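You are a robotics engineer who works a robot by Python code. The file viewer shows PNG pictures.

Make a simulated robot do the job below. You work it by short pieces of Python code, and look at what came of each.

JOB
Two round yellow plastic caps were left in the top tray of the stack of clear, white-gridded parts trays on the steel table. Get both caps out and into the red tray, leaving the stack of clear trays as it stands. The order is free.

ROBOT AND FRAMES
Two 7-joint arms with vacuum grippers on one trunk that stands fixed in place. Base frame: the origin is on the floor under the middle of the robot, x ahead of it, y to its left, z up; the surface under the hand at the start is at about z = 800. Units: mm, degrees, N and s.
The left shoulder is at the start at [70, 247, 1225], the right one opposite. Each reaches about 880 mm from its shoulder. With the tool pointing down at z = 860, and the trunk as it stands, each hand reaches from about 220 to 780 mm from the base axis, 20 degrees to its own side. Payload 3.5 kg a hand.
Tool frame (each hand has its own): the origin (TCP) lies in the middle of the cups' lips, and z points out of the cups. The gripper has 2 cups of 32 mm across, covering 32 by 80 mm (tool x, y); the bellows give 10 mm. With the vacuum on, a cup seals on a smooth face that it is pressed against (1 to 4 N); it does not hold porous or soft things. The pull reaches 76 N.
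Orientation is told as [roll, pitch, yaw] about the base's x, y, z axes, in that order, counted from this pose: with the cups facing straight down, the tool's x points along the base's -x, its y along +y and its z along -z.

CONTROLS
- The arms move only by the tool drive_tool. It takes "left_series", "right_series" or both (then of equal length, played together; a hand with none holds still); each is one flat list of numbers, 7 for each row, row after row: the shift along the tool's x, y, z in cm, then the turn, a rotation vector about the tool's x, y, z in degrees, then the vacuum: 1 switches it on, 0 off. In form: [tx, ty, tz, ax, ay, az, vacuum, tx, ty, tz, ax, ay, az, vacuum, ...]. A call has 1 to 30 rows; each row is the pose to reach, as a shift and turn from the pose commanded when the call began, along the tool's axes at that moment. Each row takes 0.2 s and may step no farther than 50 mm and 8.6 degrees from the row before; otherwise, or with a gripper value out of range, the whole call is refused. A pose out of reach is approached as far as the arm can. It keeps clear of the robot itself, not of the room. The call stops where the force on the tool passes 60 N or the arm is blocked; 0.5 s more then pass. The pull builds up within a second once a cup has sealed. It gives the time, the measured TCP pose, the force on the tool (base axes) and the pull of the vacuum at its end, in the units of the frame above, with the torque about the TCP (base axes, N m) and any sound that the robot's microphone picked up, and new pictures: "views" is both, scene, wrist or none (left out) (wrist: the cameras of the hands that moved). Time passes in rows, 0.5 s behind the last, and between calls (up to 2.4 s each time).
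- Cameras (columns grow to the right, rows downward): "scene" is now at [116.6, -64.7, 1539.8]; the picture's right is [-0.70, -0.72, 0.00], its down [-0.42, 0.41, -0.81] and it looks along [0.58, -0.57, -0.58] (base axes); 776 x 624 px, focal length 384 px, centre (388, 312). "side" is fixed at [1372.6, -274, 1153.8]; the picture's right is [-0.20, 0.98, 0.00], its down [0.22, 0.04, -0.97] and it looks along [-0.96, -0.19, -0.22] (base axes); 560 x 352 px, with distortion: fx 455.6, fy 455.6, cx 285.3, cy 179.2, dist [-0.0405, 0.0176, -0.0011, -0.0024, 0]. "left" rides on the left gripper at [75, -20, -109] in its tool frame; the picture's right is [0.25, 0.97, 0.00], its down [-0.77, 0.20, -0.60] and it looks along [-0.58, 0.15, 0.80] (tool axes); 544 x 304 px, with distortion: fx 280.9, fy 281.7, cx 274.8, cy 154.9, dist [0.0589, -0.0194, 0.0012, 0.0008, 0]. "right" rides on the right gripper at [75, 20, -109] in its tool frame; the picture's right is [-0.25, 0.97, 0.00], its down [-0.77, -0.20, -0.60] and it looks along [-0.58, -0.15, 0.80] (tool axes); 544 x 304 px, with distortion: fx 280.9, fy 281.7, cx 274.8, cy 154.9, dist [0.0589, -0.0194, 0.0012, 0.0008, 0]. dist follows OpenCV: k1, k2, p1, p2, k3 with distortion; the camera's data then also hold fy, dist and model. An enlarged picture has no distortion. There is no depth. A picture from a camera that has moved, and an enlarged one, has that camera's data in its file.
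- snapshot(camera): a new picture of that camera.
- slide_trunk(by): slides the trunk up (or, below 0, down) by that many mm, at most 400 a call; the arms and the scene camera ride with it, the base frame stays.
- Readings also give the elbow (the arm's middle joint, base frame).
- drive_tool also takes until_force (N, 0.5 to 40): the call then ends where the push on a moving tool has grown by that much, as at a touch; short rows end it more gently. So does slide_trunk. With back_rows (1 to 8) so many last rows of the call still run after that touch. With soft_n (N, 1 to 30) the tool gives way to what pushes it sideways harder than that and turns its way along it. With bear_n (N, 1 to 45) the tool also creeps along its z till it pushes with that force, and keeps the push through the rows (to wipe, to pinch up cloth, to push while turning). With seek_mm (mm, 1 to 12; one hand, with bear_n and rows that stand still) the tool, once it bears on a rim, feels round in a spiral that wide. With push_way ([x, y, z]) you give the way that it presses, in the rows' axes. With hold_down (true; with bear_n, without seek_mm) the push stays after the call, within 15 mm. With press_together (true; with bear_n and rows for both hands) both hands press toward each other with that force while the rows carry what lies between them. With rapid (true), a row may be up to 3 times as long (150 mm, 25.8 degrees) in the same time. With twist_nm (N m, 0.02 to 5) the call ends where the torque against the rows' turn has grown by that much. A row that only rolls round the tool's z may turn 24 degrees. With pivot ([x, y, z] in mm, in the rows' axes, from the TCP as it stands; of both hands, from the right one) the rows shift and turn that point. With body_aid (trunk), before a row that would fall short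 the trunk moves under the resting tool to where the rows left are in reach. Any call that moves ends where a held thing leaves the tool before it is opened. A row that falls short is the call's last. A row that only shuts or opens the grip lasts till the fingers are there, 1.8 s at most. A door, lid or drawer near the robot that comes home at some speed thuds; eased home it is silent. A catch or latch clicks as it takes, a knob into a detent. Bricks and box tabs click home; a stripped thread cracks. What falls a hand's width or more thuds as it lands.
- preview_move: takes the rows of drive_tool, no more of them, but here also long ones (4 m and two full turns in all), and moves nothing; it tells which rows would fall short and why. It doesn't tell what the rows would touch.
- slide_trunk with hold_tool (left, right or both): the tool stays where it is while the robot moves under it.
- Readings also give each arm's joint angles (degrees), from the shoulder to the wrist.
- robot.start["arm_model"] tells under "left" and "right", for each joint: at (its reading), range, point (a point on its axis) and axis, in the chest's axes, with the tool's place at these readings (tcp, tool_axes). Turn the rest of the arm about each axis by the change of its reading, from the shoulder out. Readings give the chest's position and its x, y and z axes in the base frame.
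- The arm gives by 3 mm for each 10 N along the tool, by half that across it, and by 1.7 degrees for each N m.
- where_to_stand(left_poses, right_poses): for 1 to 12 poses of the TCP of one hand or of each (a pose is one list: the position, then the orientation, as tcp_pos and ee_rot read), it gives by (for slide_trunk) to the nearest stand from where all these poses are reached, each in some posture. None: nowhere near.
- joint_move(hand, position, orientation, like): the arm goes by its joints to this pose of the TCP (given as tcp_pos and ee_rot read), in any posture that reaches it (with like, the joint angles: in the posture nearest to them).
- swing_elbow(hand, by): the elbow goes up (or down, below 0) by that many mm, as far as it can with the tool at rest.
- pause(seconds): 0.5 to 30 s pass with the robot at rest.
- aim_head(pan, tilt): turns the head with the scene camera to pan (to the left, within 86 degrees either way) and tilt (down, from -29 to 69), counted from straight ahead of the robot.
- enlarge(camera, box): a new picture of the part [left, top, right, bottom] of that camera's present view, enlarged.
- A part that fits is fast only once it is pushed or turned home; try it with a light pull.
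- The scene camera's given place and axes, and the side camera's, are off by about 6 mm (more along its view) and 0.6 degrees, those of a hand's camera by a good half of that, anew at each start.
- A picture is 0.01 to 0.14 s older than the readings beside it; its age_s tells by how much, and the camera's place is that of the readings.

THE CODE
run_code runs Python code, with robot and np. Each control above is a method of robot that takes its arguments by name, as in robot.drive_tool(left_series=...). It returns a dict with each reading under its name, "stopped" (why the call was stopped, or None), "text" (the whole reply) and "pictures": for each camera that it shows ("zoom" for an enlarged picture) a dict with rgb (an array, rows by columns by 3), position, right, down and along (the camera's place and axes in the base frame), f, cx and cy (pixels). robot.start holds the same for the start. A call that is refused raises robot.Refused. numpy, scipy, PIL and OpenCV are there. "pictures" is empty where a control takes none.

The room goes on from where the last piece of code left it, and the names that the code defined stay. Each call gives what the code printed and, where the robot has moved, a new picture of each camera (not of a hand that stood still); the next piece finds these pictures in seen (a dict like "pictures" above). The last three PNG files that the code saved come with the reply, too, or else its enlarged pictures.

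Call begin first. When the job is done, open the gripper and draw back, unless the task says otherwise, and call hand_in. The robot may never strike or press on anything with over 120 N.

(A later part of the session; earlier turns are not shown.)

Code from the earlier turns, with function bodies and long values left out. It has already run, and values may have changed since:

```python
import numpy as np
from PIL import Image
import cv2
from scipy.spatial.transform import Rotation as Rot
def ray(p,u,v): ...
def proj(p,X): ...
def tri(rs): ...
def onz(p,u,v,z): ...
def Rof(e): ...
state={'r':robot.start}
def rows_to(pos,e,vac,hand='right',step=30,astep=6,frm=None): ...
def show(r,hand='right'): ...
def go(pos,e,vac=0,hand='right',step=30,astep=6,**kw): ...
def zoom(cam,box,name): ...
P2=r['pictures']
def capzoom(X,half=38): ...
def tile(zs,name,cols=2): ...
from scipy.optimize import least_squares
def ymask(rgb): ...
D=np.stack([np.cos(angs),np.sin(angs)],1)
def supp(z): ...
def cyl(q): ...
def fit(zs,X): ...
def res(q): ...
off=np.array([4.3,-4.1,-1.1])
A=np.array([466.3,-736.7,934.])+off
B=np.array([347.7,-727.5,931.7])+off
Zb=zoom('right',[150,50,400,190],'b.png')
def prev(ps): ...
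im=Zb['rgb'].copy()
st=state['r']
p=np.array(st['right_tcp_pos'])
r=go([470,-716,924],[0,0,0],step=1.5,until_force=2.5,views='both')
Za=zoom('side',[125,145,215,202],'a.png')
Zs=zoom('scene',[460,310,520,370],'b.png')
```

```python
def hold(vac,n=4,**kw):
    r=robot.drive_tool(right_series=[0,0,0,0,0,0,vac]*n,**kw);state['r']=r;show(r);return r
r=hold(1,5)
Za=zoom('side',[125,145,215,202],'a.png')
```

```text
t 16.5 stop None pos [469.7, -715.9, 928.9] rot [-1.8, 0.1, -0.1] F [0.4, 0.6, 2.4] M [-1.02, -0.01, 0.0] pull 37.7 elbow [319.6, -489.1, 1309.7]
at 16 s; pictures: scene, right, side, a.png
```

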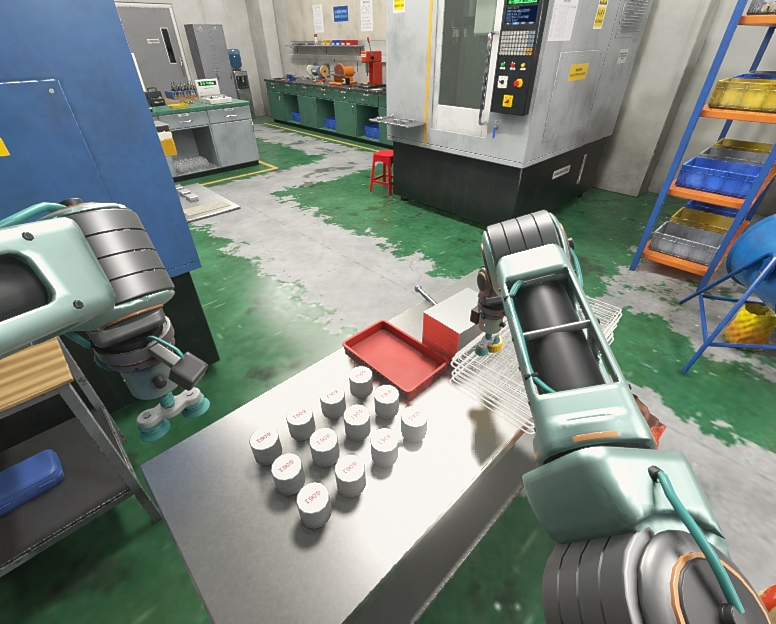

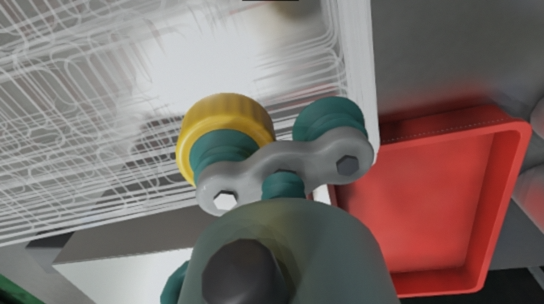

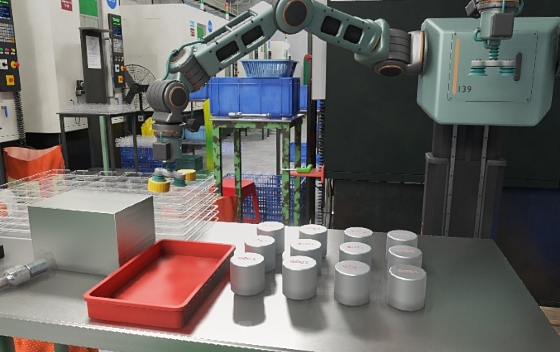

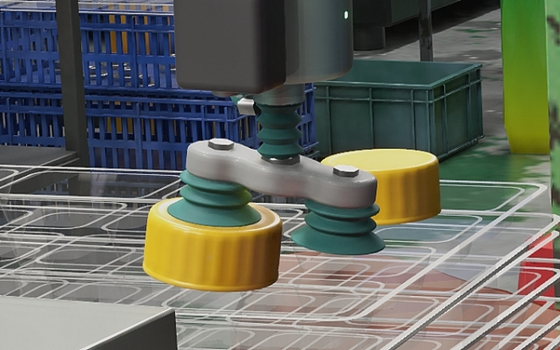

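```python
cmd={'e':np.array([0.,0.,0.])}
def mv(d,e=None,vac=1,step=20,astep=5,**kw):
    Ra=Rof(cmd['e']);e=cmd['e'] if e is None else np.array(e,float)
    dl=Ra.T@np.array(d,float);rv=np.degrees(Rot.from_matrix(Ra.T@Rof(e)).as_rotvec())
    n=int(min(30,max(1,np.ceil(np.linalg.norm(dl)/step),np.ceil(np.linalg.norm(rv)/astep))))
    rows=[]
    for i in range(1,n+1): rows+=list(dl*i/n/10)+list(rv*i/n)+[vac]
    r=robot.drive_tool(right_series=[float(x) for x in rows],**kw);cmd['e']=e;state['r']=r;show(r);return r
def to(pos,e=None,**kw): return mv(np.array(pos,float)-np.array(state['r']['right_tcp_pos']),e,**kw)
r=mv([0,0,20],step=3,views='both')
Za=zoom('side',[125,140,225,203],'a.png')
```

```text
t 18.7 stop None pos [469.9, -716.5, 946.8] rot [-0.2, -0.1, 0.2] F [0.5, -0.6, 0.1] M [-1.05, -0.01, -0.03] pull 38.1 elbow [313.6, -490.9, 1321.2]
at 19 s; pictures: scene, right, side, a.png
```

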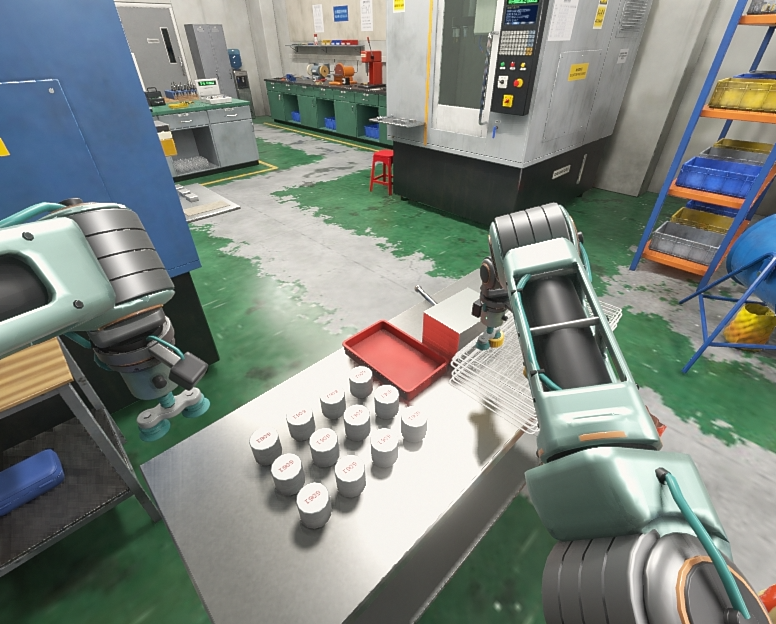

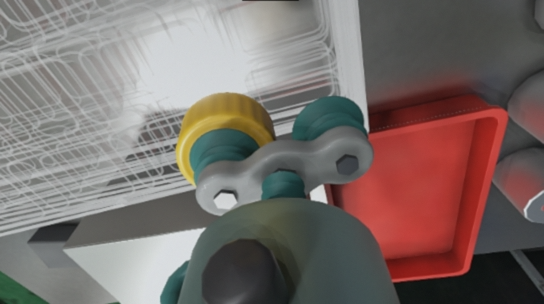

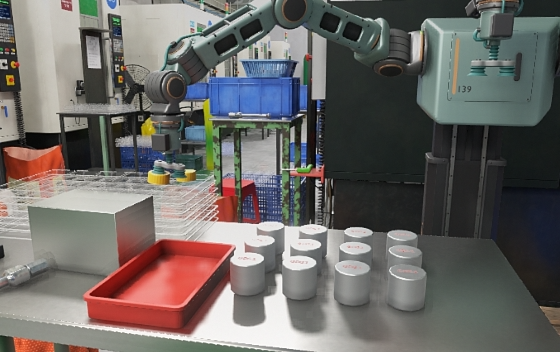

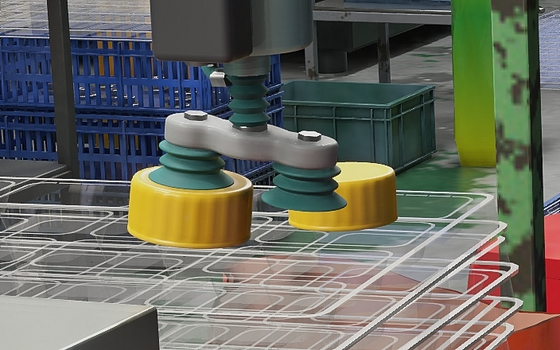

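```python
r=to([470,-716,1000],step=15)
r=to([580,-600,1000],step=20,views='both');P3=r['pictures']
r=robot.slide_trunk(by=-100,hold_tool='both');state['r']=r;show(r);print(r['text'])
```

```text
t 19.9 stop None pos [470.1, -714.3, 1000.8] rot [-0.2, -0.2, 0.2] F [-0.1, -0.8, 0.3] M [-0.98, 0.0, -0.03] pull 37.7 elbow [304.7, -480.6, 1354.6]
t 22.1 stop None pos [577.9, -600.0, 999.2] rot [-0.2, -0.1, 0.2] F [-0.1, -0.7, 0.1] M [-0.96, -0.01, 0.03] pull 37.4 elbow [356.5, -420.5, 1354.3]
t 23.0 stop None pos [579.9, -600.6, 999.8] rot [-0.2, -0.2, 0.2] F [0.8, -0.4, 0.0] M [-1.01, 0.0, 0.01] pull 38.2 elbow [351.7, -417.6, 1349.9]
clock: 23.0
left_tcp_pos: [523.0, -83.7, 1163.8]
left_ee_rot: [0.1, 0.0, 0.1]
left_contact_force: [-0.1, -0.1, -0.3]
left_moment: [-0.02, -0.01, -0.02]
left_pull: 0.0
left_joint angles: [136.5, -15.9, 53.5, 70.1, 55.6, -58.2, -0.5]
left_elbow: [313.3, 129.9, 1444.6]
left hand out of reach, approached as far as the arm can: row 1
right_tcp_pos: [579.9, -600.6, 999.8]
right_ee_rot: [-0.2, -0.2, 0.2]
right_contact_force: [0.8, -0.4, 0.0]
right_moment: [-1.01, 0.0, 0.01]
right_pull: 38.2
right_joint angles: [120.8, 26.5, -30.0, 62.0, -22.9, -53.6, -18.4]
right_elbow: [351.7, -417.6, 1349.9]
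trunk travel left (down, up): [-709.0, 131.0]
chest position: [1.0, -0.4, 1212.7]
chest axes: [[1.0, 0.0, -0.0001], [0.0, 1.0, 0.0], [0.0001, 0.0, 1.0]]
head pan, tilt: [-44.3, 35.6]
at 23 s; pictures: scene, right, side
```

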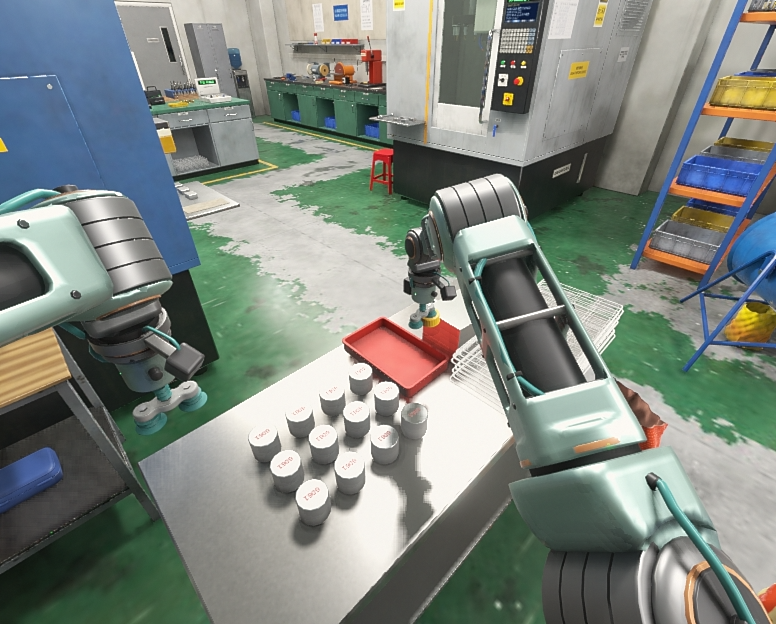

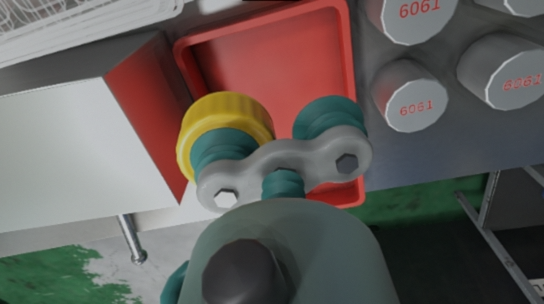

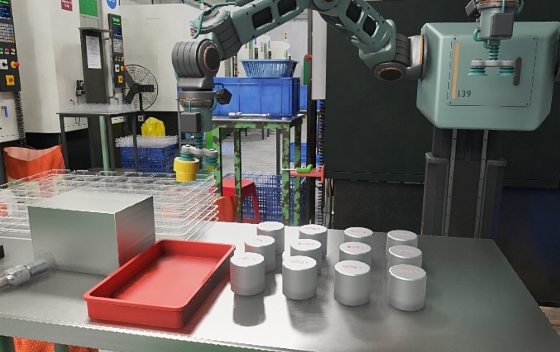

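```python
r=robot.slide_trunk(by=-90,hold_tool='right');state['r']=r;show(r);print(r['left_tcp_pos'],r['chest position'])
pr=seen['right']
for nm,uv in dict(near_my=(173,42),near_py=(347,-5),far_py=(366,205),blocktop=(103,76),blockfar=(180,205)).items():
    print(nm,onz(pr,*uv,832 if 'block' not in nm else 912)+off)
print(tri([ray(pr,366,205),ray(P2['right'],480,239)])[0]+off)
print(prev([[640,-605,1000,0,0,60],[640,-605,900,0,0,60],[640,-605,815,0,0,60]]))
print(prev([[615,-630,1000,0,0,0],[615,-630,900,0,0,0],[615,-630,815,0,0,0]]))
print(prev([[650,-595,1000,0,0,80],[650,-595,900,0,0,80],[650,-595,815,0,0,80]]))
```

```text
t 25.6 stop None pos [579.8, -601.2, 1000.9] rot [-0.3, -0.2, 0.2] F [-0.5, -0.3, -0.7] M [-0.99, -0.03, -0.04] pull 37.9 elbow [350.9, -415.3, 1337.6]
[523.2, -85.3, 1129.8] [0.3, 0.7, 1195.1]
near_my [ 560.1 -698.6  830.9]
near_py [ 562.5 -536.4  830.9]
far_py [ 832.6 -535.9  830.9]
blocktop [ 554.5 -725.1  910.9]
blockfar [ 691.9 -733.   910.9]
[ 819.5 -537.7  841.6]
right hand would fall short: row 3 (row 3: the arm is stretched; short by 11.0 mm and 0.0 degrees; the last pose is in reach with the trunk moved by -50.0 mm; with body_aid the robot looks for a place from which the rows are in reach)
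every row is in reach
right hand would fall short: row 3 (row 3: the arm is stretched; short by 22.0 mm and 0.0 degrees; the last pose is in reach with the trunk moved by -50.0 mm; with body_aid the robot looks for a place from which the rows are in reach)
at 26 s; pictures: scene, left, side
```

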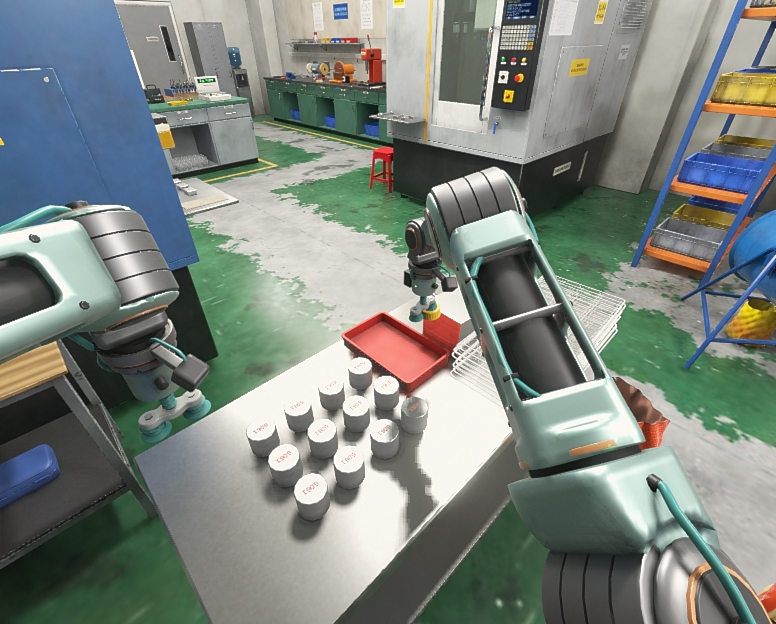

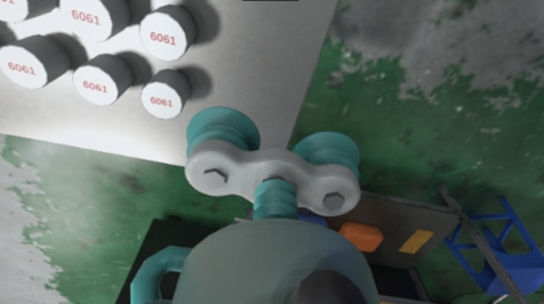

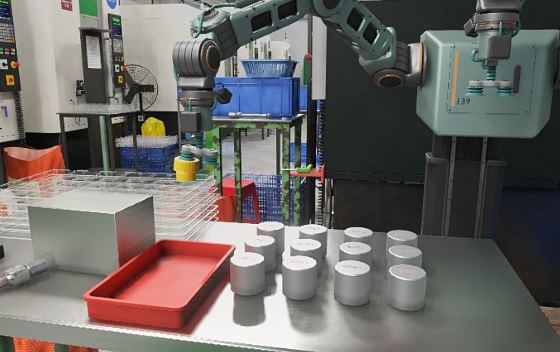

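```python
print(r['text'])
```

```text
clock: 25.6
left_tcp_pos: [523.2, -85.3, 1129.8]
left_ee_rot: [0.3, 0.0, 0.0]
left_contact_force: [0.3, 0.2, 0.4]
left_moment: [0.01, 0.03, 0.0]
left_pull: 0.1
left_joint angles: [134.5, -15.8, 54.6, 70.5, 57.1, -55.8, -0.9]
left_elbow: [323.5, 126.1, 1418.3]
right_tcp_pos: [579.8, -601.2, 1000.9]
right_ee_rot: [-0.3, -0.2, 0.2]
right_contact_force: [-0.5, -0.3, -0.7]
right_moment: [-0.99, -0.03, -0.04]
right_pull: 37.9
right_joint angles: [121.8, 25.2, -34.1, 61.3, -29.8, -54.5, -13.4]
right_elbow: [350.9, -415.3, 1337.6]
right hand out of reach, approached as far as the arm can: row 1
trunk travel left (down, up): [-690.0, 150.0]
chest position: [0.3, 0.7, 1195.1]
chest axes: [[1.0, 0.0, -0.0001], [0.0, 1.0, 0.0], [0.0001, 0.0, 1.0]]
head pan, tilt: [-44.3, 35.6]
at 26 s; pictures: none, as the robot has not moved
```

```python
r=to([612,-625,1000],step=15)
r=robot.slide_trunk(by=-80,until_force=8);state['r']=r;show(r);print(r['left_tcp_pos'],r['chest position'])
print(prev([[615,-628,860,0,0,0],[615,-628,812,0,0,0]]))
```

```text
t 26.8 stop None pos [611.5, -627.0, 1001.5] rot [-0.2, -0.2, 0.1] F [0.2, -0.8, -0.3] M [-0.96, 0.0, 0.0] pull 37.4 elbow [353.3, -447.9, 1289.0]
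t 32.8 stop None pos [611.5, -625.4, 921.5] rot [-0.5, -0.1, 0.1] F [0.1, -0.6, -0.9] M [-1.01, -0.01, -0.02] pull 38.3 elbow [351.1, -440.2, 1217.0]
[522.9, -85.6, 1050.5] [1.0, 0.4, 1112.7]
every row is in reach
at 33 s; pictures: scene, right, left, side
```

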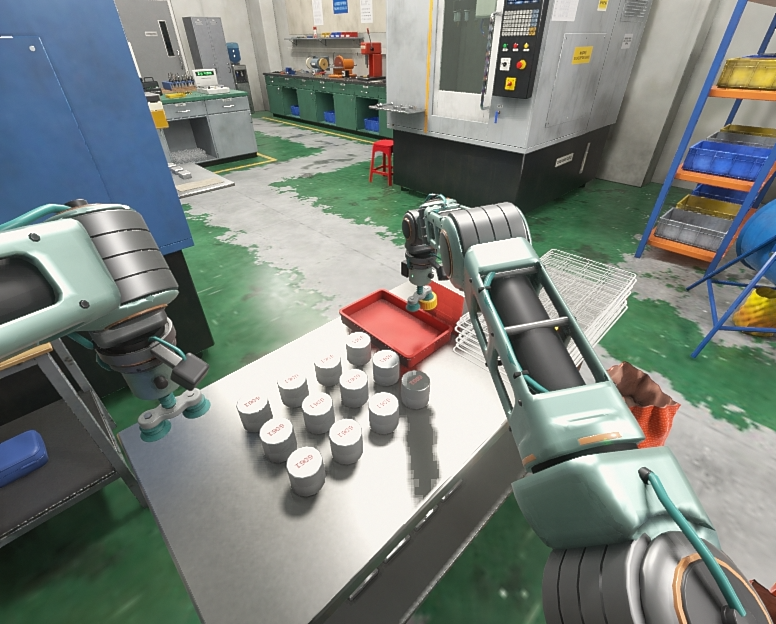

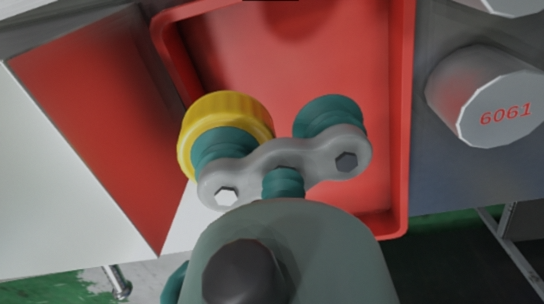

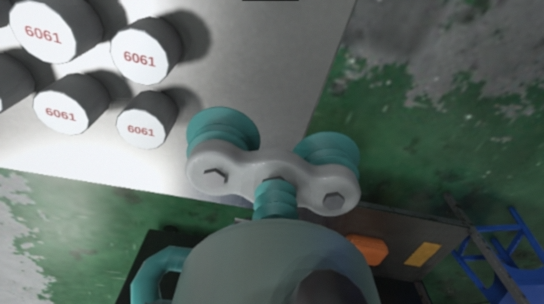

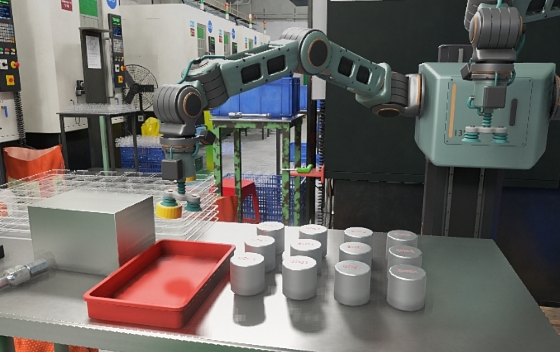

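```python
pr2=seen['right']
print(tri([ray(pr,176,43),ray(pr2,153,20)])[0]+off, tri([ray(pr,364,204),ray(pr2,405,235)])[0]+off)
r=to([614,-624,860],step=8,until_force=5,views='both')
Za=zoom('side',[110,190,270,290],'a.png')
```

```text
[ 560.1 -693.2  839.4] [ 833.2 -537.3  827.2]
t 35.6 stop None pos [614.0, -625.3, 860.5] rot [-0.2, 0.0, 0.2] F [0.1, -0.2, 0.9] M [-0.97, -0.01, -0.01] pull 37.7 elbow [362.0, -447.2, 1175.1]
at 36 s; pictures: scene, right, side, a.png
```

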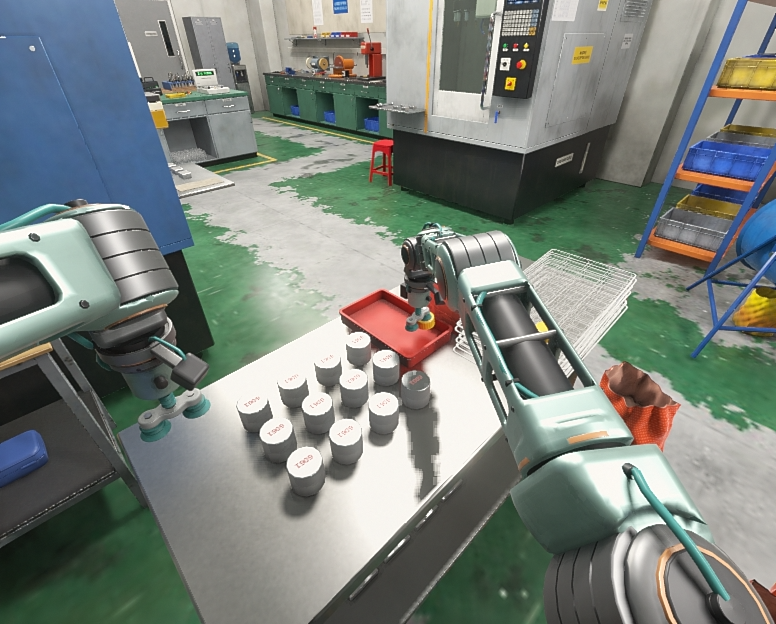

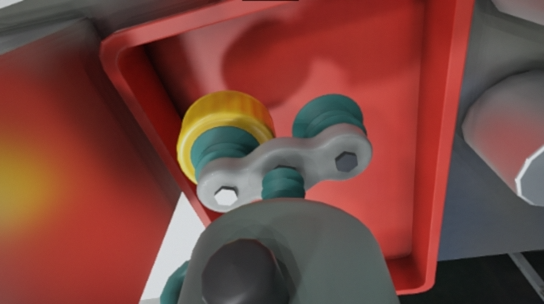

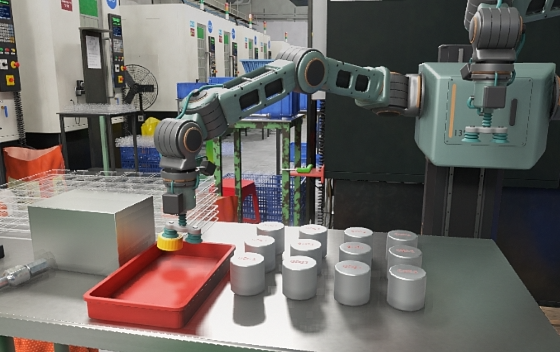

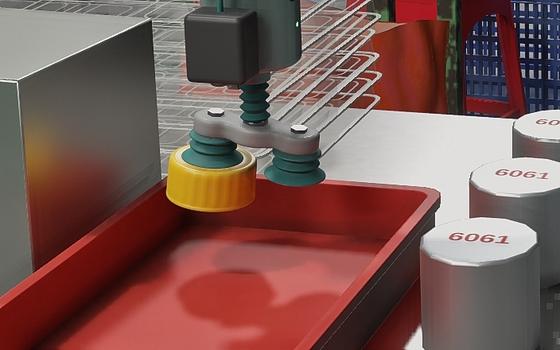

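```python
r=to([614,-622,836],step=5,until_force=3)
if not r['stopped']:
    r=mv([0,0,-24],step=1.5,until_force=2.5,views='both')
Za=zoom('side',[110,200,270,300],'a.png')
```

```text
t 37.1 stop None pos [613.7, -621.5, 835.2] rot [-0.2, 0.0, 0.1] F [0.3, -0.8, 0.2] M [-0.99, -0.01, 0.01] pull 37.8 elbow [364.6, -444.9, 1163.1]
t 39.5 stop stopped in row 9 (right hand): the force on the tool changed by as much as was asked; the commanded pose now lies on the row's line, as far along as the tool got pos [613.0, -622.7, 824.4] rot [-0.2, -0.1, 0.1] F [0.0, -0.2, 0.8] M [-0.98, 0.0, 0.0] pull 37.7 elbow [364.3, -445.3, 1149.1]
at 39 s; pictures: scene, right, side, a.png
```

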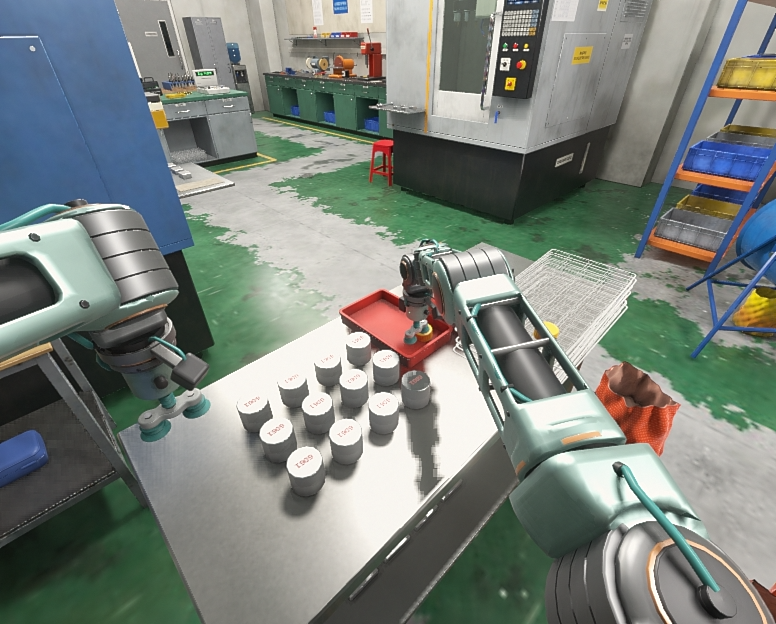

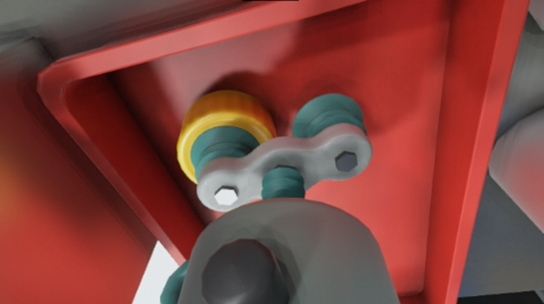

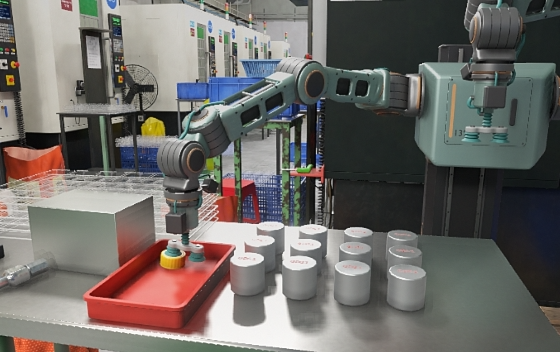

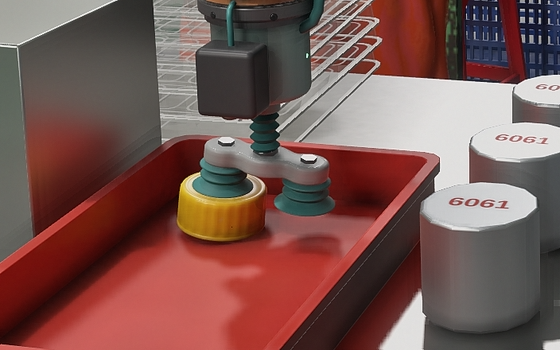

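```python
r=hold(0,5)
r=mv([0,0,25],vac=0,step=4)
Za=zoom('side',[110,200,270,300],'a.png')
r=to([600,-615,1000],vac=0,step=20,views='both')
```

```text
t 41.3 stop None pos [613.2, -620.0, 823.9] rot [-0.2, 0.0, 0.2] F [-0.5, 0.3, 0.7] M [-0.03, 0.01, -0.01] pull 0.0 elbow [367.3, -443.9, 1157.4]
t 43.1 stop None pos [613.3, -621.8, 849.7] rot [-0.2, -0.1, 0.1] F [0.3, 0.0, -0.4] M [-0.03, -0.01, 0.01] pull 0.0 elbow [361.9, -446.9, 1170.9]
t 45.3 stop None pos [600.2, -615.1, 1000.4] rot [-0.2, -0.1, 0.1] F [0.2, -0.1, -0.5] M [0.0, -0.03, -0.02] pull 0.1 elbow [334.4, -426.2, 1272.7]
at 45 s; pictures: scene, right, side, a.png
```

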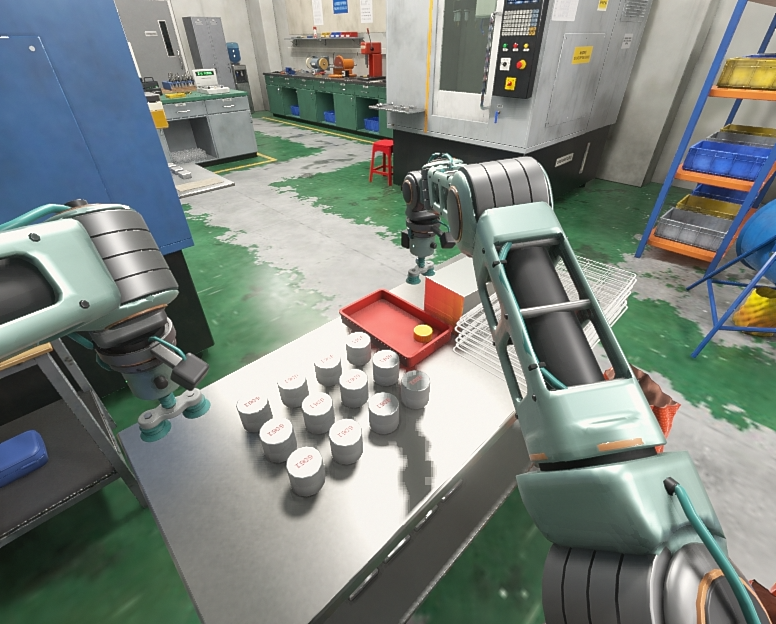

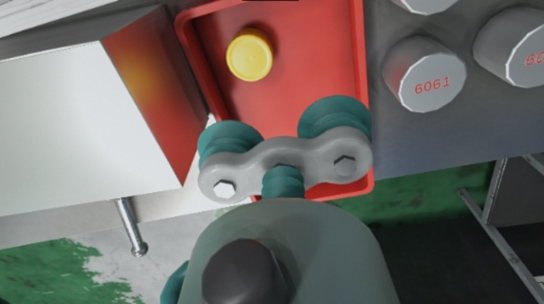

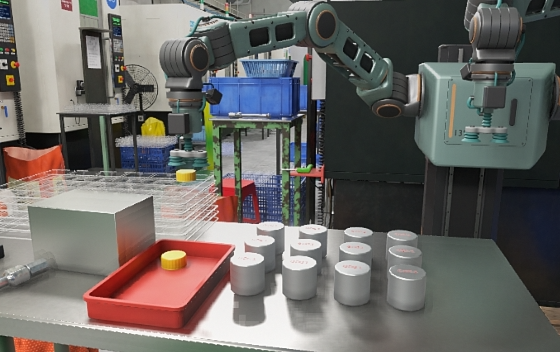

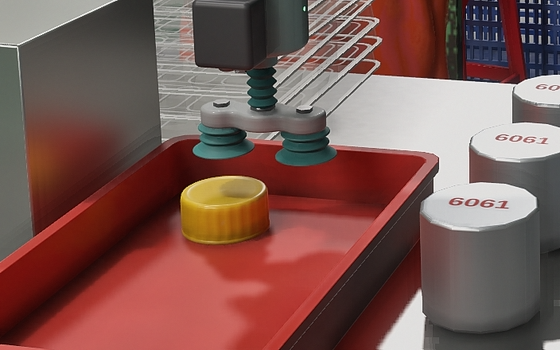

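```python
C1=onz(seen['right'],248,57,825)+off;print('cap1',C1)
print(prev([[350,-700,1010,0,0,0],[350,-770,1010,0,0,0],[352,-707,1000,0,0,0],[352,-707,925,0,0,0]]))
r=to([345,-770,1015],vac=0,step=25);ZB2=[capzoom(B-off,48)]
r=to([345,-695,1015],vac=0,step=20);ZB2.append(capzoom(B-off,48))
q,sd_=fit(ZB2,B-off);print(q,sd_,q[:3]+off,B)
tile(ZB2,'a.png')
```

```text
cap1 [ 612.4 -649.3  823.9]
every row is in reach
t 48.1 stop None pos [346.2, -770.1, 1012.9] rot [-0.1, -0.1, 0.2] F [0.5, 0.1, -0.4] M [-0.01, 0.0, 0.02] pull 0.1 elbow [221.6, -488.4, 1328.9]
t 49.3 stop None pos [342.6, -695.7, 1014.3] rot [-0.3, -0.1, 0.1] F [0.1, 0.2, 1.6] M [-0.03, 0.02, -0.02] pull 0.1 elbow [234.3, -427.6, 1370.8]
[ 348.6 -728.7  929.1   23.9   20.9] 2.3733813490106876 [ 352.9 -732.8  928. ] [ 352.  -731.6  930.6]
307 544
at 49 s; pictures: scene, right, side, a.png
```

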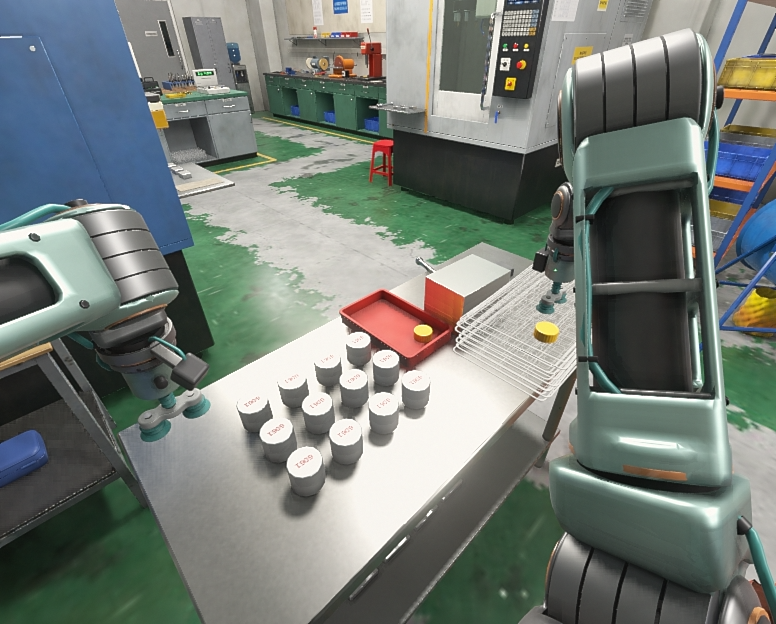

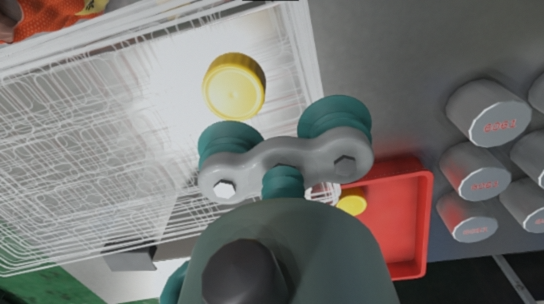

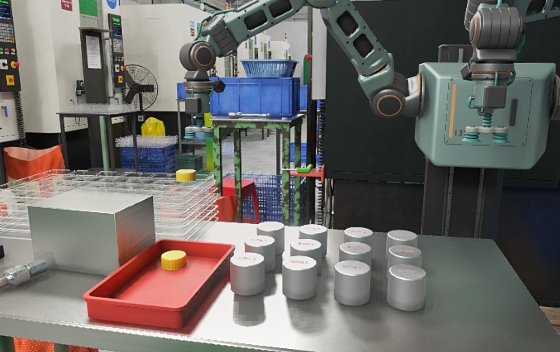

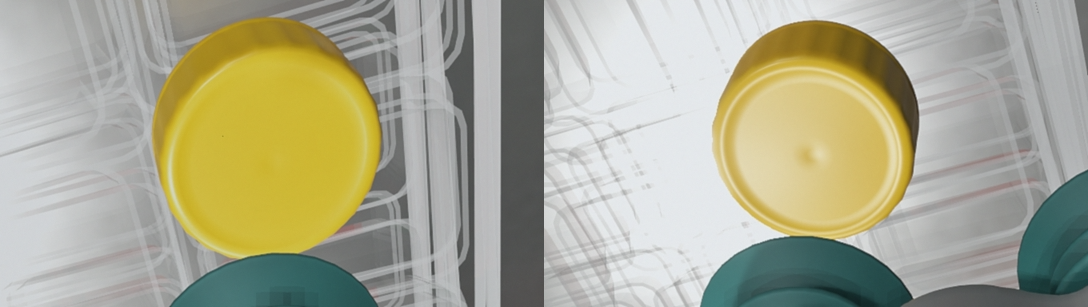

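```python
r=to([352,-708,965],vac=0,step=12)
r=to([352,-708,944],vac=0,step=5,until_force=3,views='both')
Za=zoom('side',[145,140,235,197],'a.png')
Zb=zoom('right',[150,50,400,190],'b.png')
im=Zb['rgb'].copy()
for u,v in proj(Zb,cyl(list(np.array([352,-732,932])-off)+[23.2,21.3])): cv2.circle(im,(int(round(u)),int(round(v))),1,(255,0,0),-1)
Image.fromarray(im).resize((1088,614)).save('b.png')
```

```text
t 50.8 stop None pos [352.8, -706.6, 966.0] rot [-0.1, 0.0, 0.1] F [-0.9, -0.6, 0.1] M [0.02, 0.02, -0.03] pull 0.0 elbow [250.2, -455.1, 1343.6]
t 52.2 stop None pos [351.4, -708.3, 944.0] rot [-0.1, 0.0, 0.1] F [-0.5, -0.3, 0.1] M [0.01, 0.02, -0.01] pull 0.0 elbow [255.4, -460.8, 1330.6]
at 52 s; pictures: scene, right, side, a.png, b.png
```

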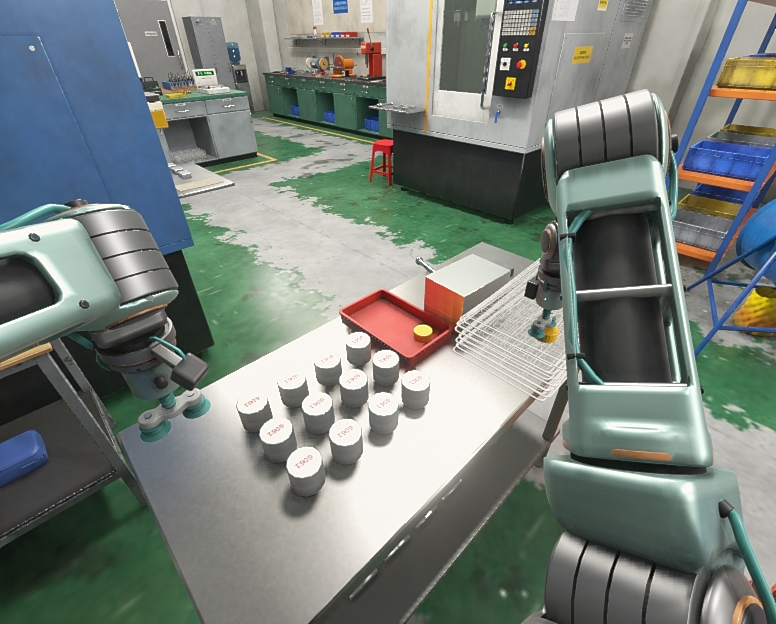

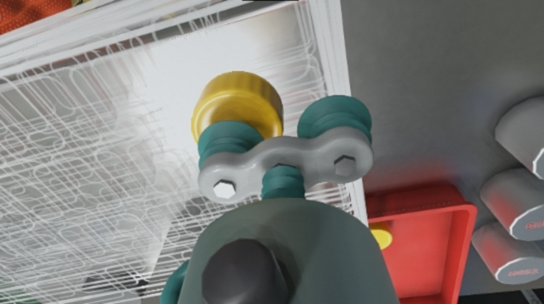

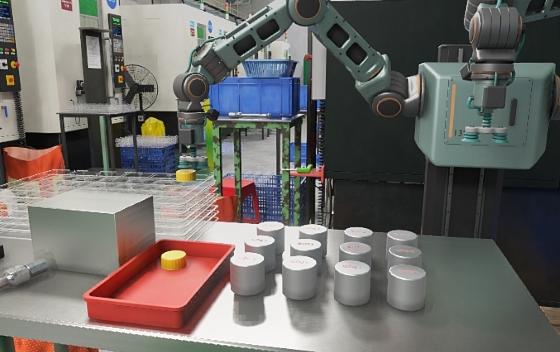

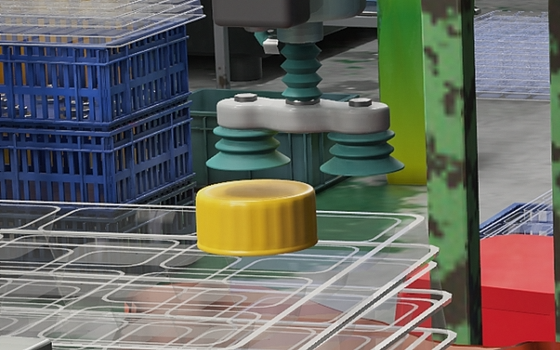

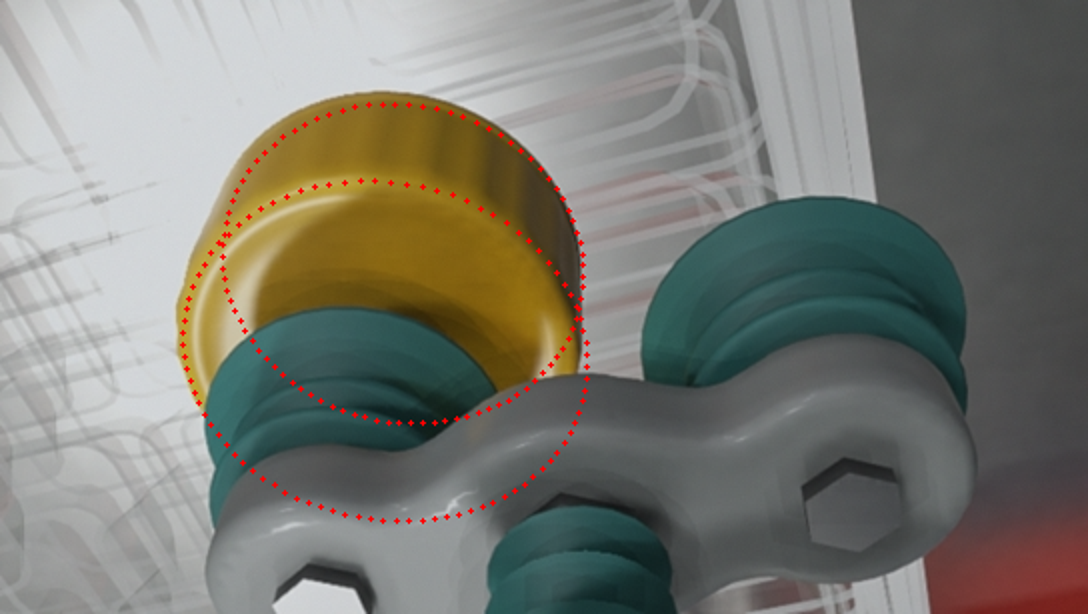

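```python
r=mv([-1,2,-4],vac=0,step=2)
r=mv([0,0,-15],vac=0,step=1.5,until_force=2.5,views='both')
Za=zoom('side',[145,145,235,202],'a.png')
```

```text
t 53.2 stop None pos [352.7, -707.2, 940.6] rot [-0.2, 0.0, 0.1] F [-0.6, 0.0, 0.1] M [-0.02, -0.01, 0.01] pull 0.0 elbow [257.6, -461.2, 1327.4]
t 55.9 stop stopped in row 10 (right hand): the force on the tool changed by as much as was asked; the commanded pose now lies on the row's line, as far along as the tool got pos [352.6, -705.8, 927.3] rot [-0.2, -0.1, 0.1] F [0.5, 1.0, 1.6] M [-0.03, 0.03, 0.01] pull 0.0 elbow [258.7, -465.0, 1326.3]
at 56 s; pictures: scene, right, side, a.png
```

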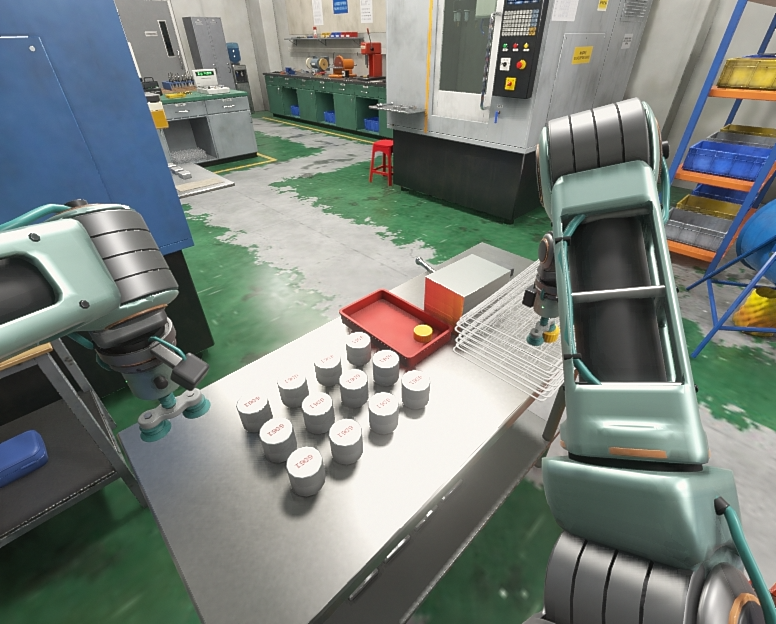

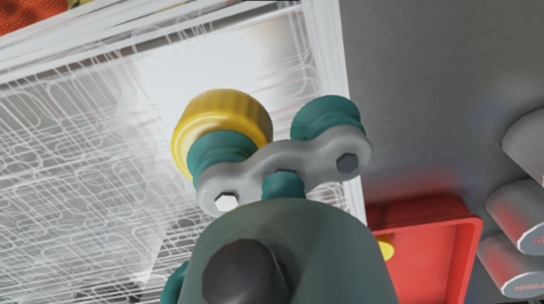

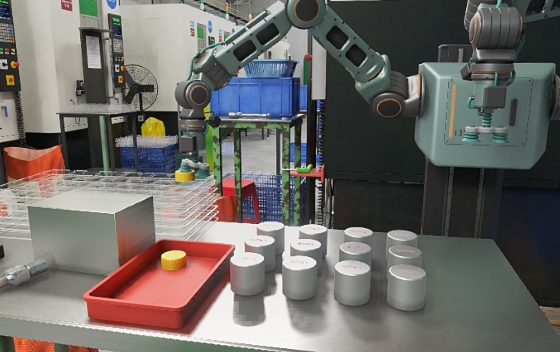

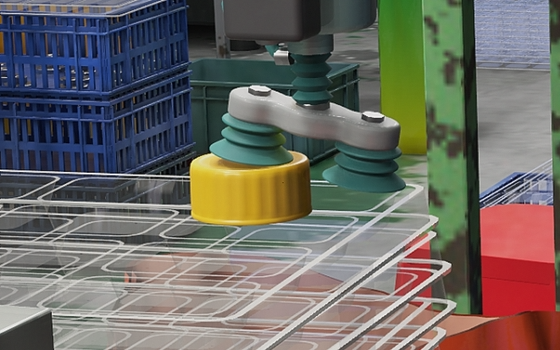

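```python
r=hold(1,5)
if 25<r['right_pull']<50:
    r=mv([0,0,22],step=3,views='both')
Za=zoom('side',[145,140,245,203],'a.png')
```

```text
t 57.3 stop None pos [352.6, -705.9, 927.7] rot [-0.3, 0.0, 0.1] F [0.4, -0.5, 2.0] M [-0.03, 0.02, -0.03] pull 0.0 elbow [258.7, -465.0, 1326.3]
at 57 s; pictures: scene, right, side, a.png
```

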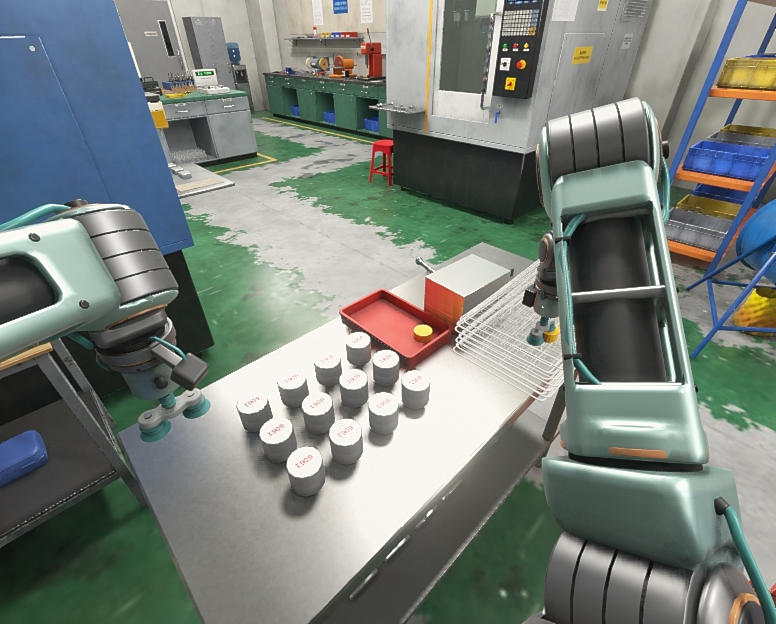

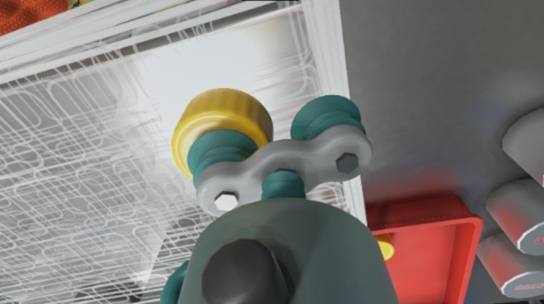

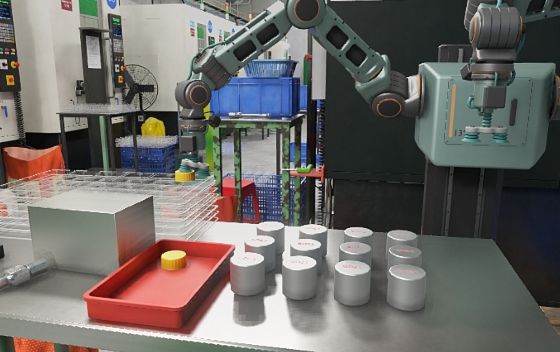

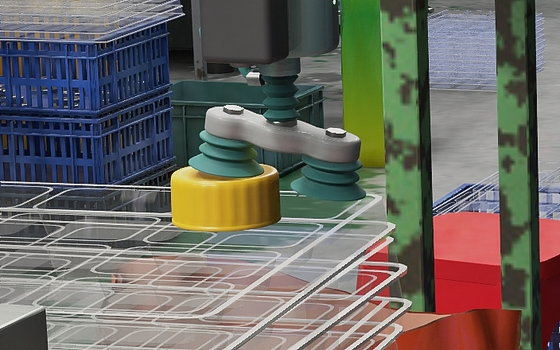

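```python
r=mv([0,0,18],vac=0,step=3)
r=mv([0,0,55],vac=0,step=15)
zb=capzoom(B-off,50)
ss=supp(zb)
f=lambda q:((proj(zb,cyl([q[0],q[1],932,23.4,21.2]))@D.T).max(0)-ss)
s=least_squares(f,B[:2],loss='soft_l1',diff_step=1e-4);print(s.x+off[:2],np.std(s.fun))
Image.fromarray(zb['rgb']).save('a.png')
```

```text
t 58.9 stop None pos [350.0, -705.9, 945.8] rot [-0.2, 0.0, 0.1] F [-0.2, 0.5, -0.4] M [-0.02, -0.02, 0.03] pull 0.0 elbow [254.0, -459.0, 1335.9]
t 60.1 stop None pos [351.4, -706.2, 1001.0] rot [-0.3, -0.1, 0.1] F [0.6, 0.3, 0.5] M [0.01, -0.03, 0.02] pull 0.0 elbow [240.3, -443.4, 1359.8]
[ 351.1 -734.1] 1.2980783932996527
at 60 s; pictures: scene, right, side, a.png
```

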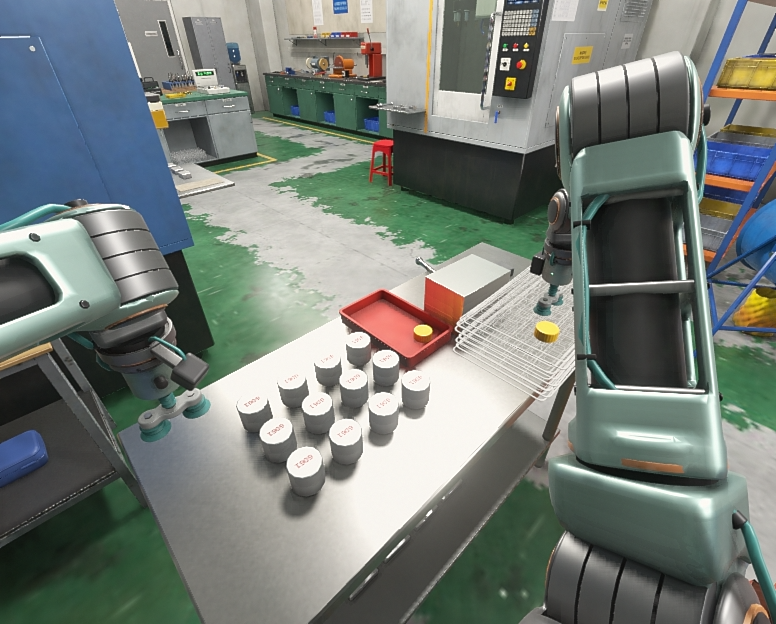

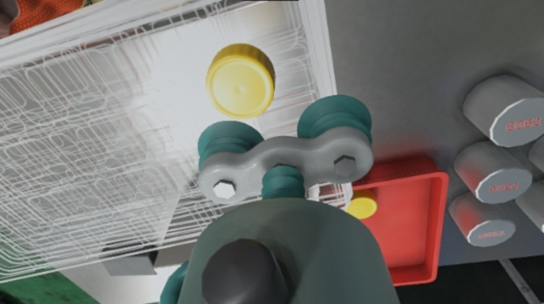

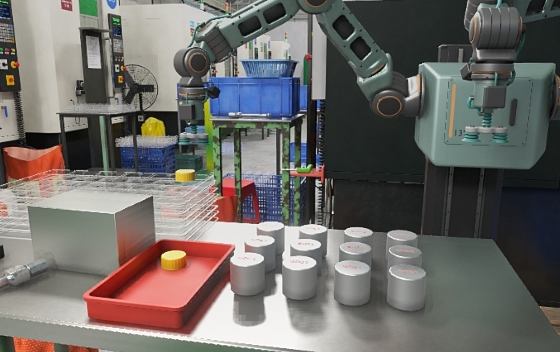

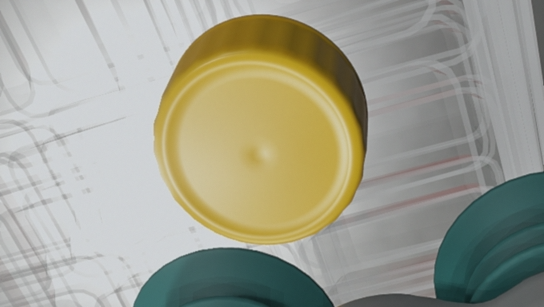

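```python
r=to([351,-708,960],[5,0,0],vac=0,step=10,astep=2)
r=to([351,-708,943],vac=0,step=5,until_force=3)
Za=zoom('side',[145,140,235,197],'b.png')
if not r['stopped']:
    r=mv([0,0,-14],vac=1,step=1,until_force=2.5,views='both')
    r=hold(1,4)
Za=zoom('side',[145,145,235,202],'a.png')
```

```text
t 61.5 stop None pos [350.0, -709.4, 959.6] rot [4.6, -0.1, 0.0] F [-0.2, -0.4, 0.4] M [-0.05, 0.0, -0.04] pull 0.0 elbow [235.3, -475.8, 1332.7]
t 62.8 stop None pos [351.5, -706.5, 943.1] rot [4.6, -0.1, 0.0] F [0.0, -0.1, -0.5] M [0.04, 0.0, 0.0] pull 0.0 elbow [243.6, -477.9, 1324.9]
t 65.8 stop stopped in row 11 (right hand): the force on the tool changed by as much as was asked; the commanded pose now lies on the row's line, as far along as the tool got pos [352.1, -706.1, 935.3] rot [2.5, -0.4, -0.4] F [0.7, 0.6, 0.6] M [-0.71, -0.06, -0.11] pull 37.6 elbow [246.7, -473.0, 1326.1]
t 66.6 stop None pos [351.1, -706.8, 936.1] rot [3.1, -0.6, -0.1] F [0.0, -0.2, 0.7] M [-0.82, -0.11, -0.16] pull 38.2 elbow [248.9, -475.8, 1325.5]
at 67 s; pictures: scene, right, side, b.png, a.png
```

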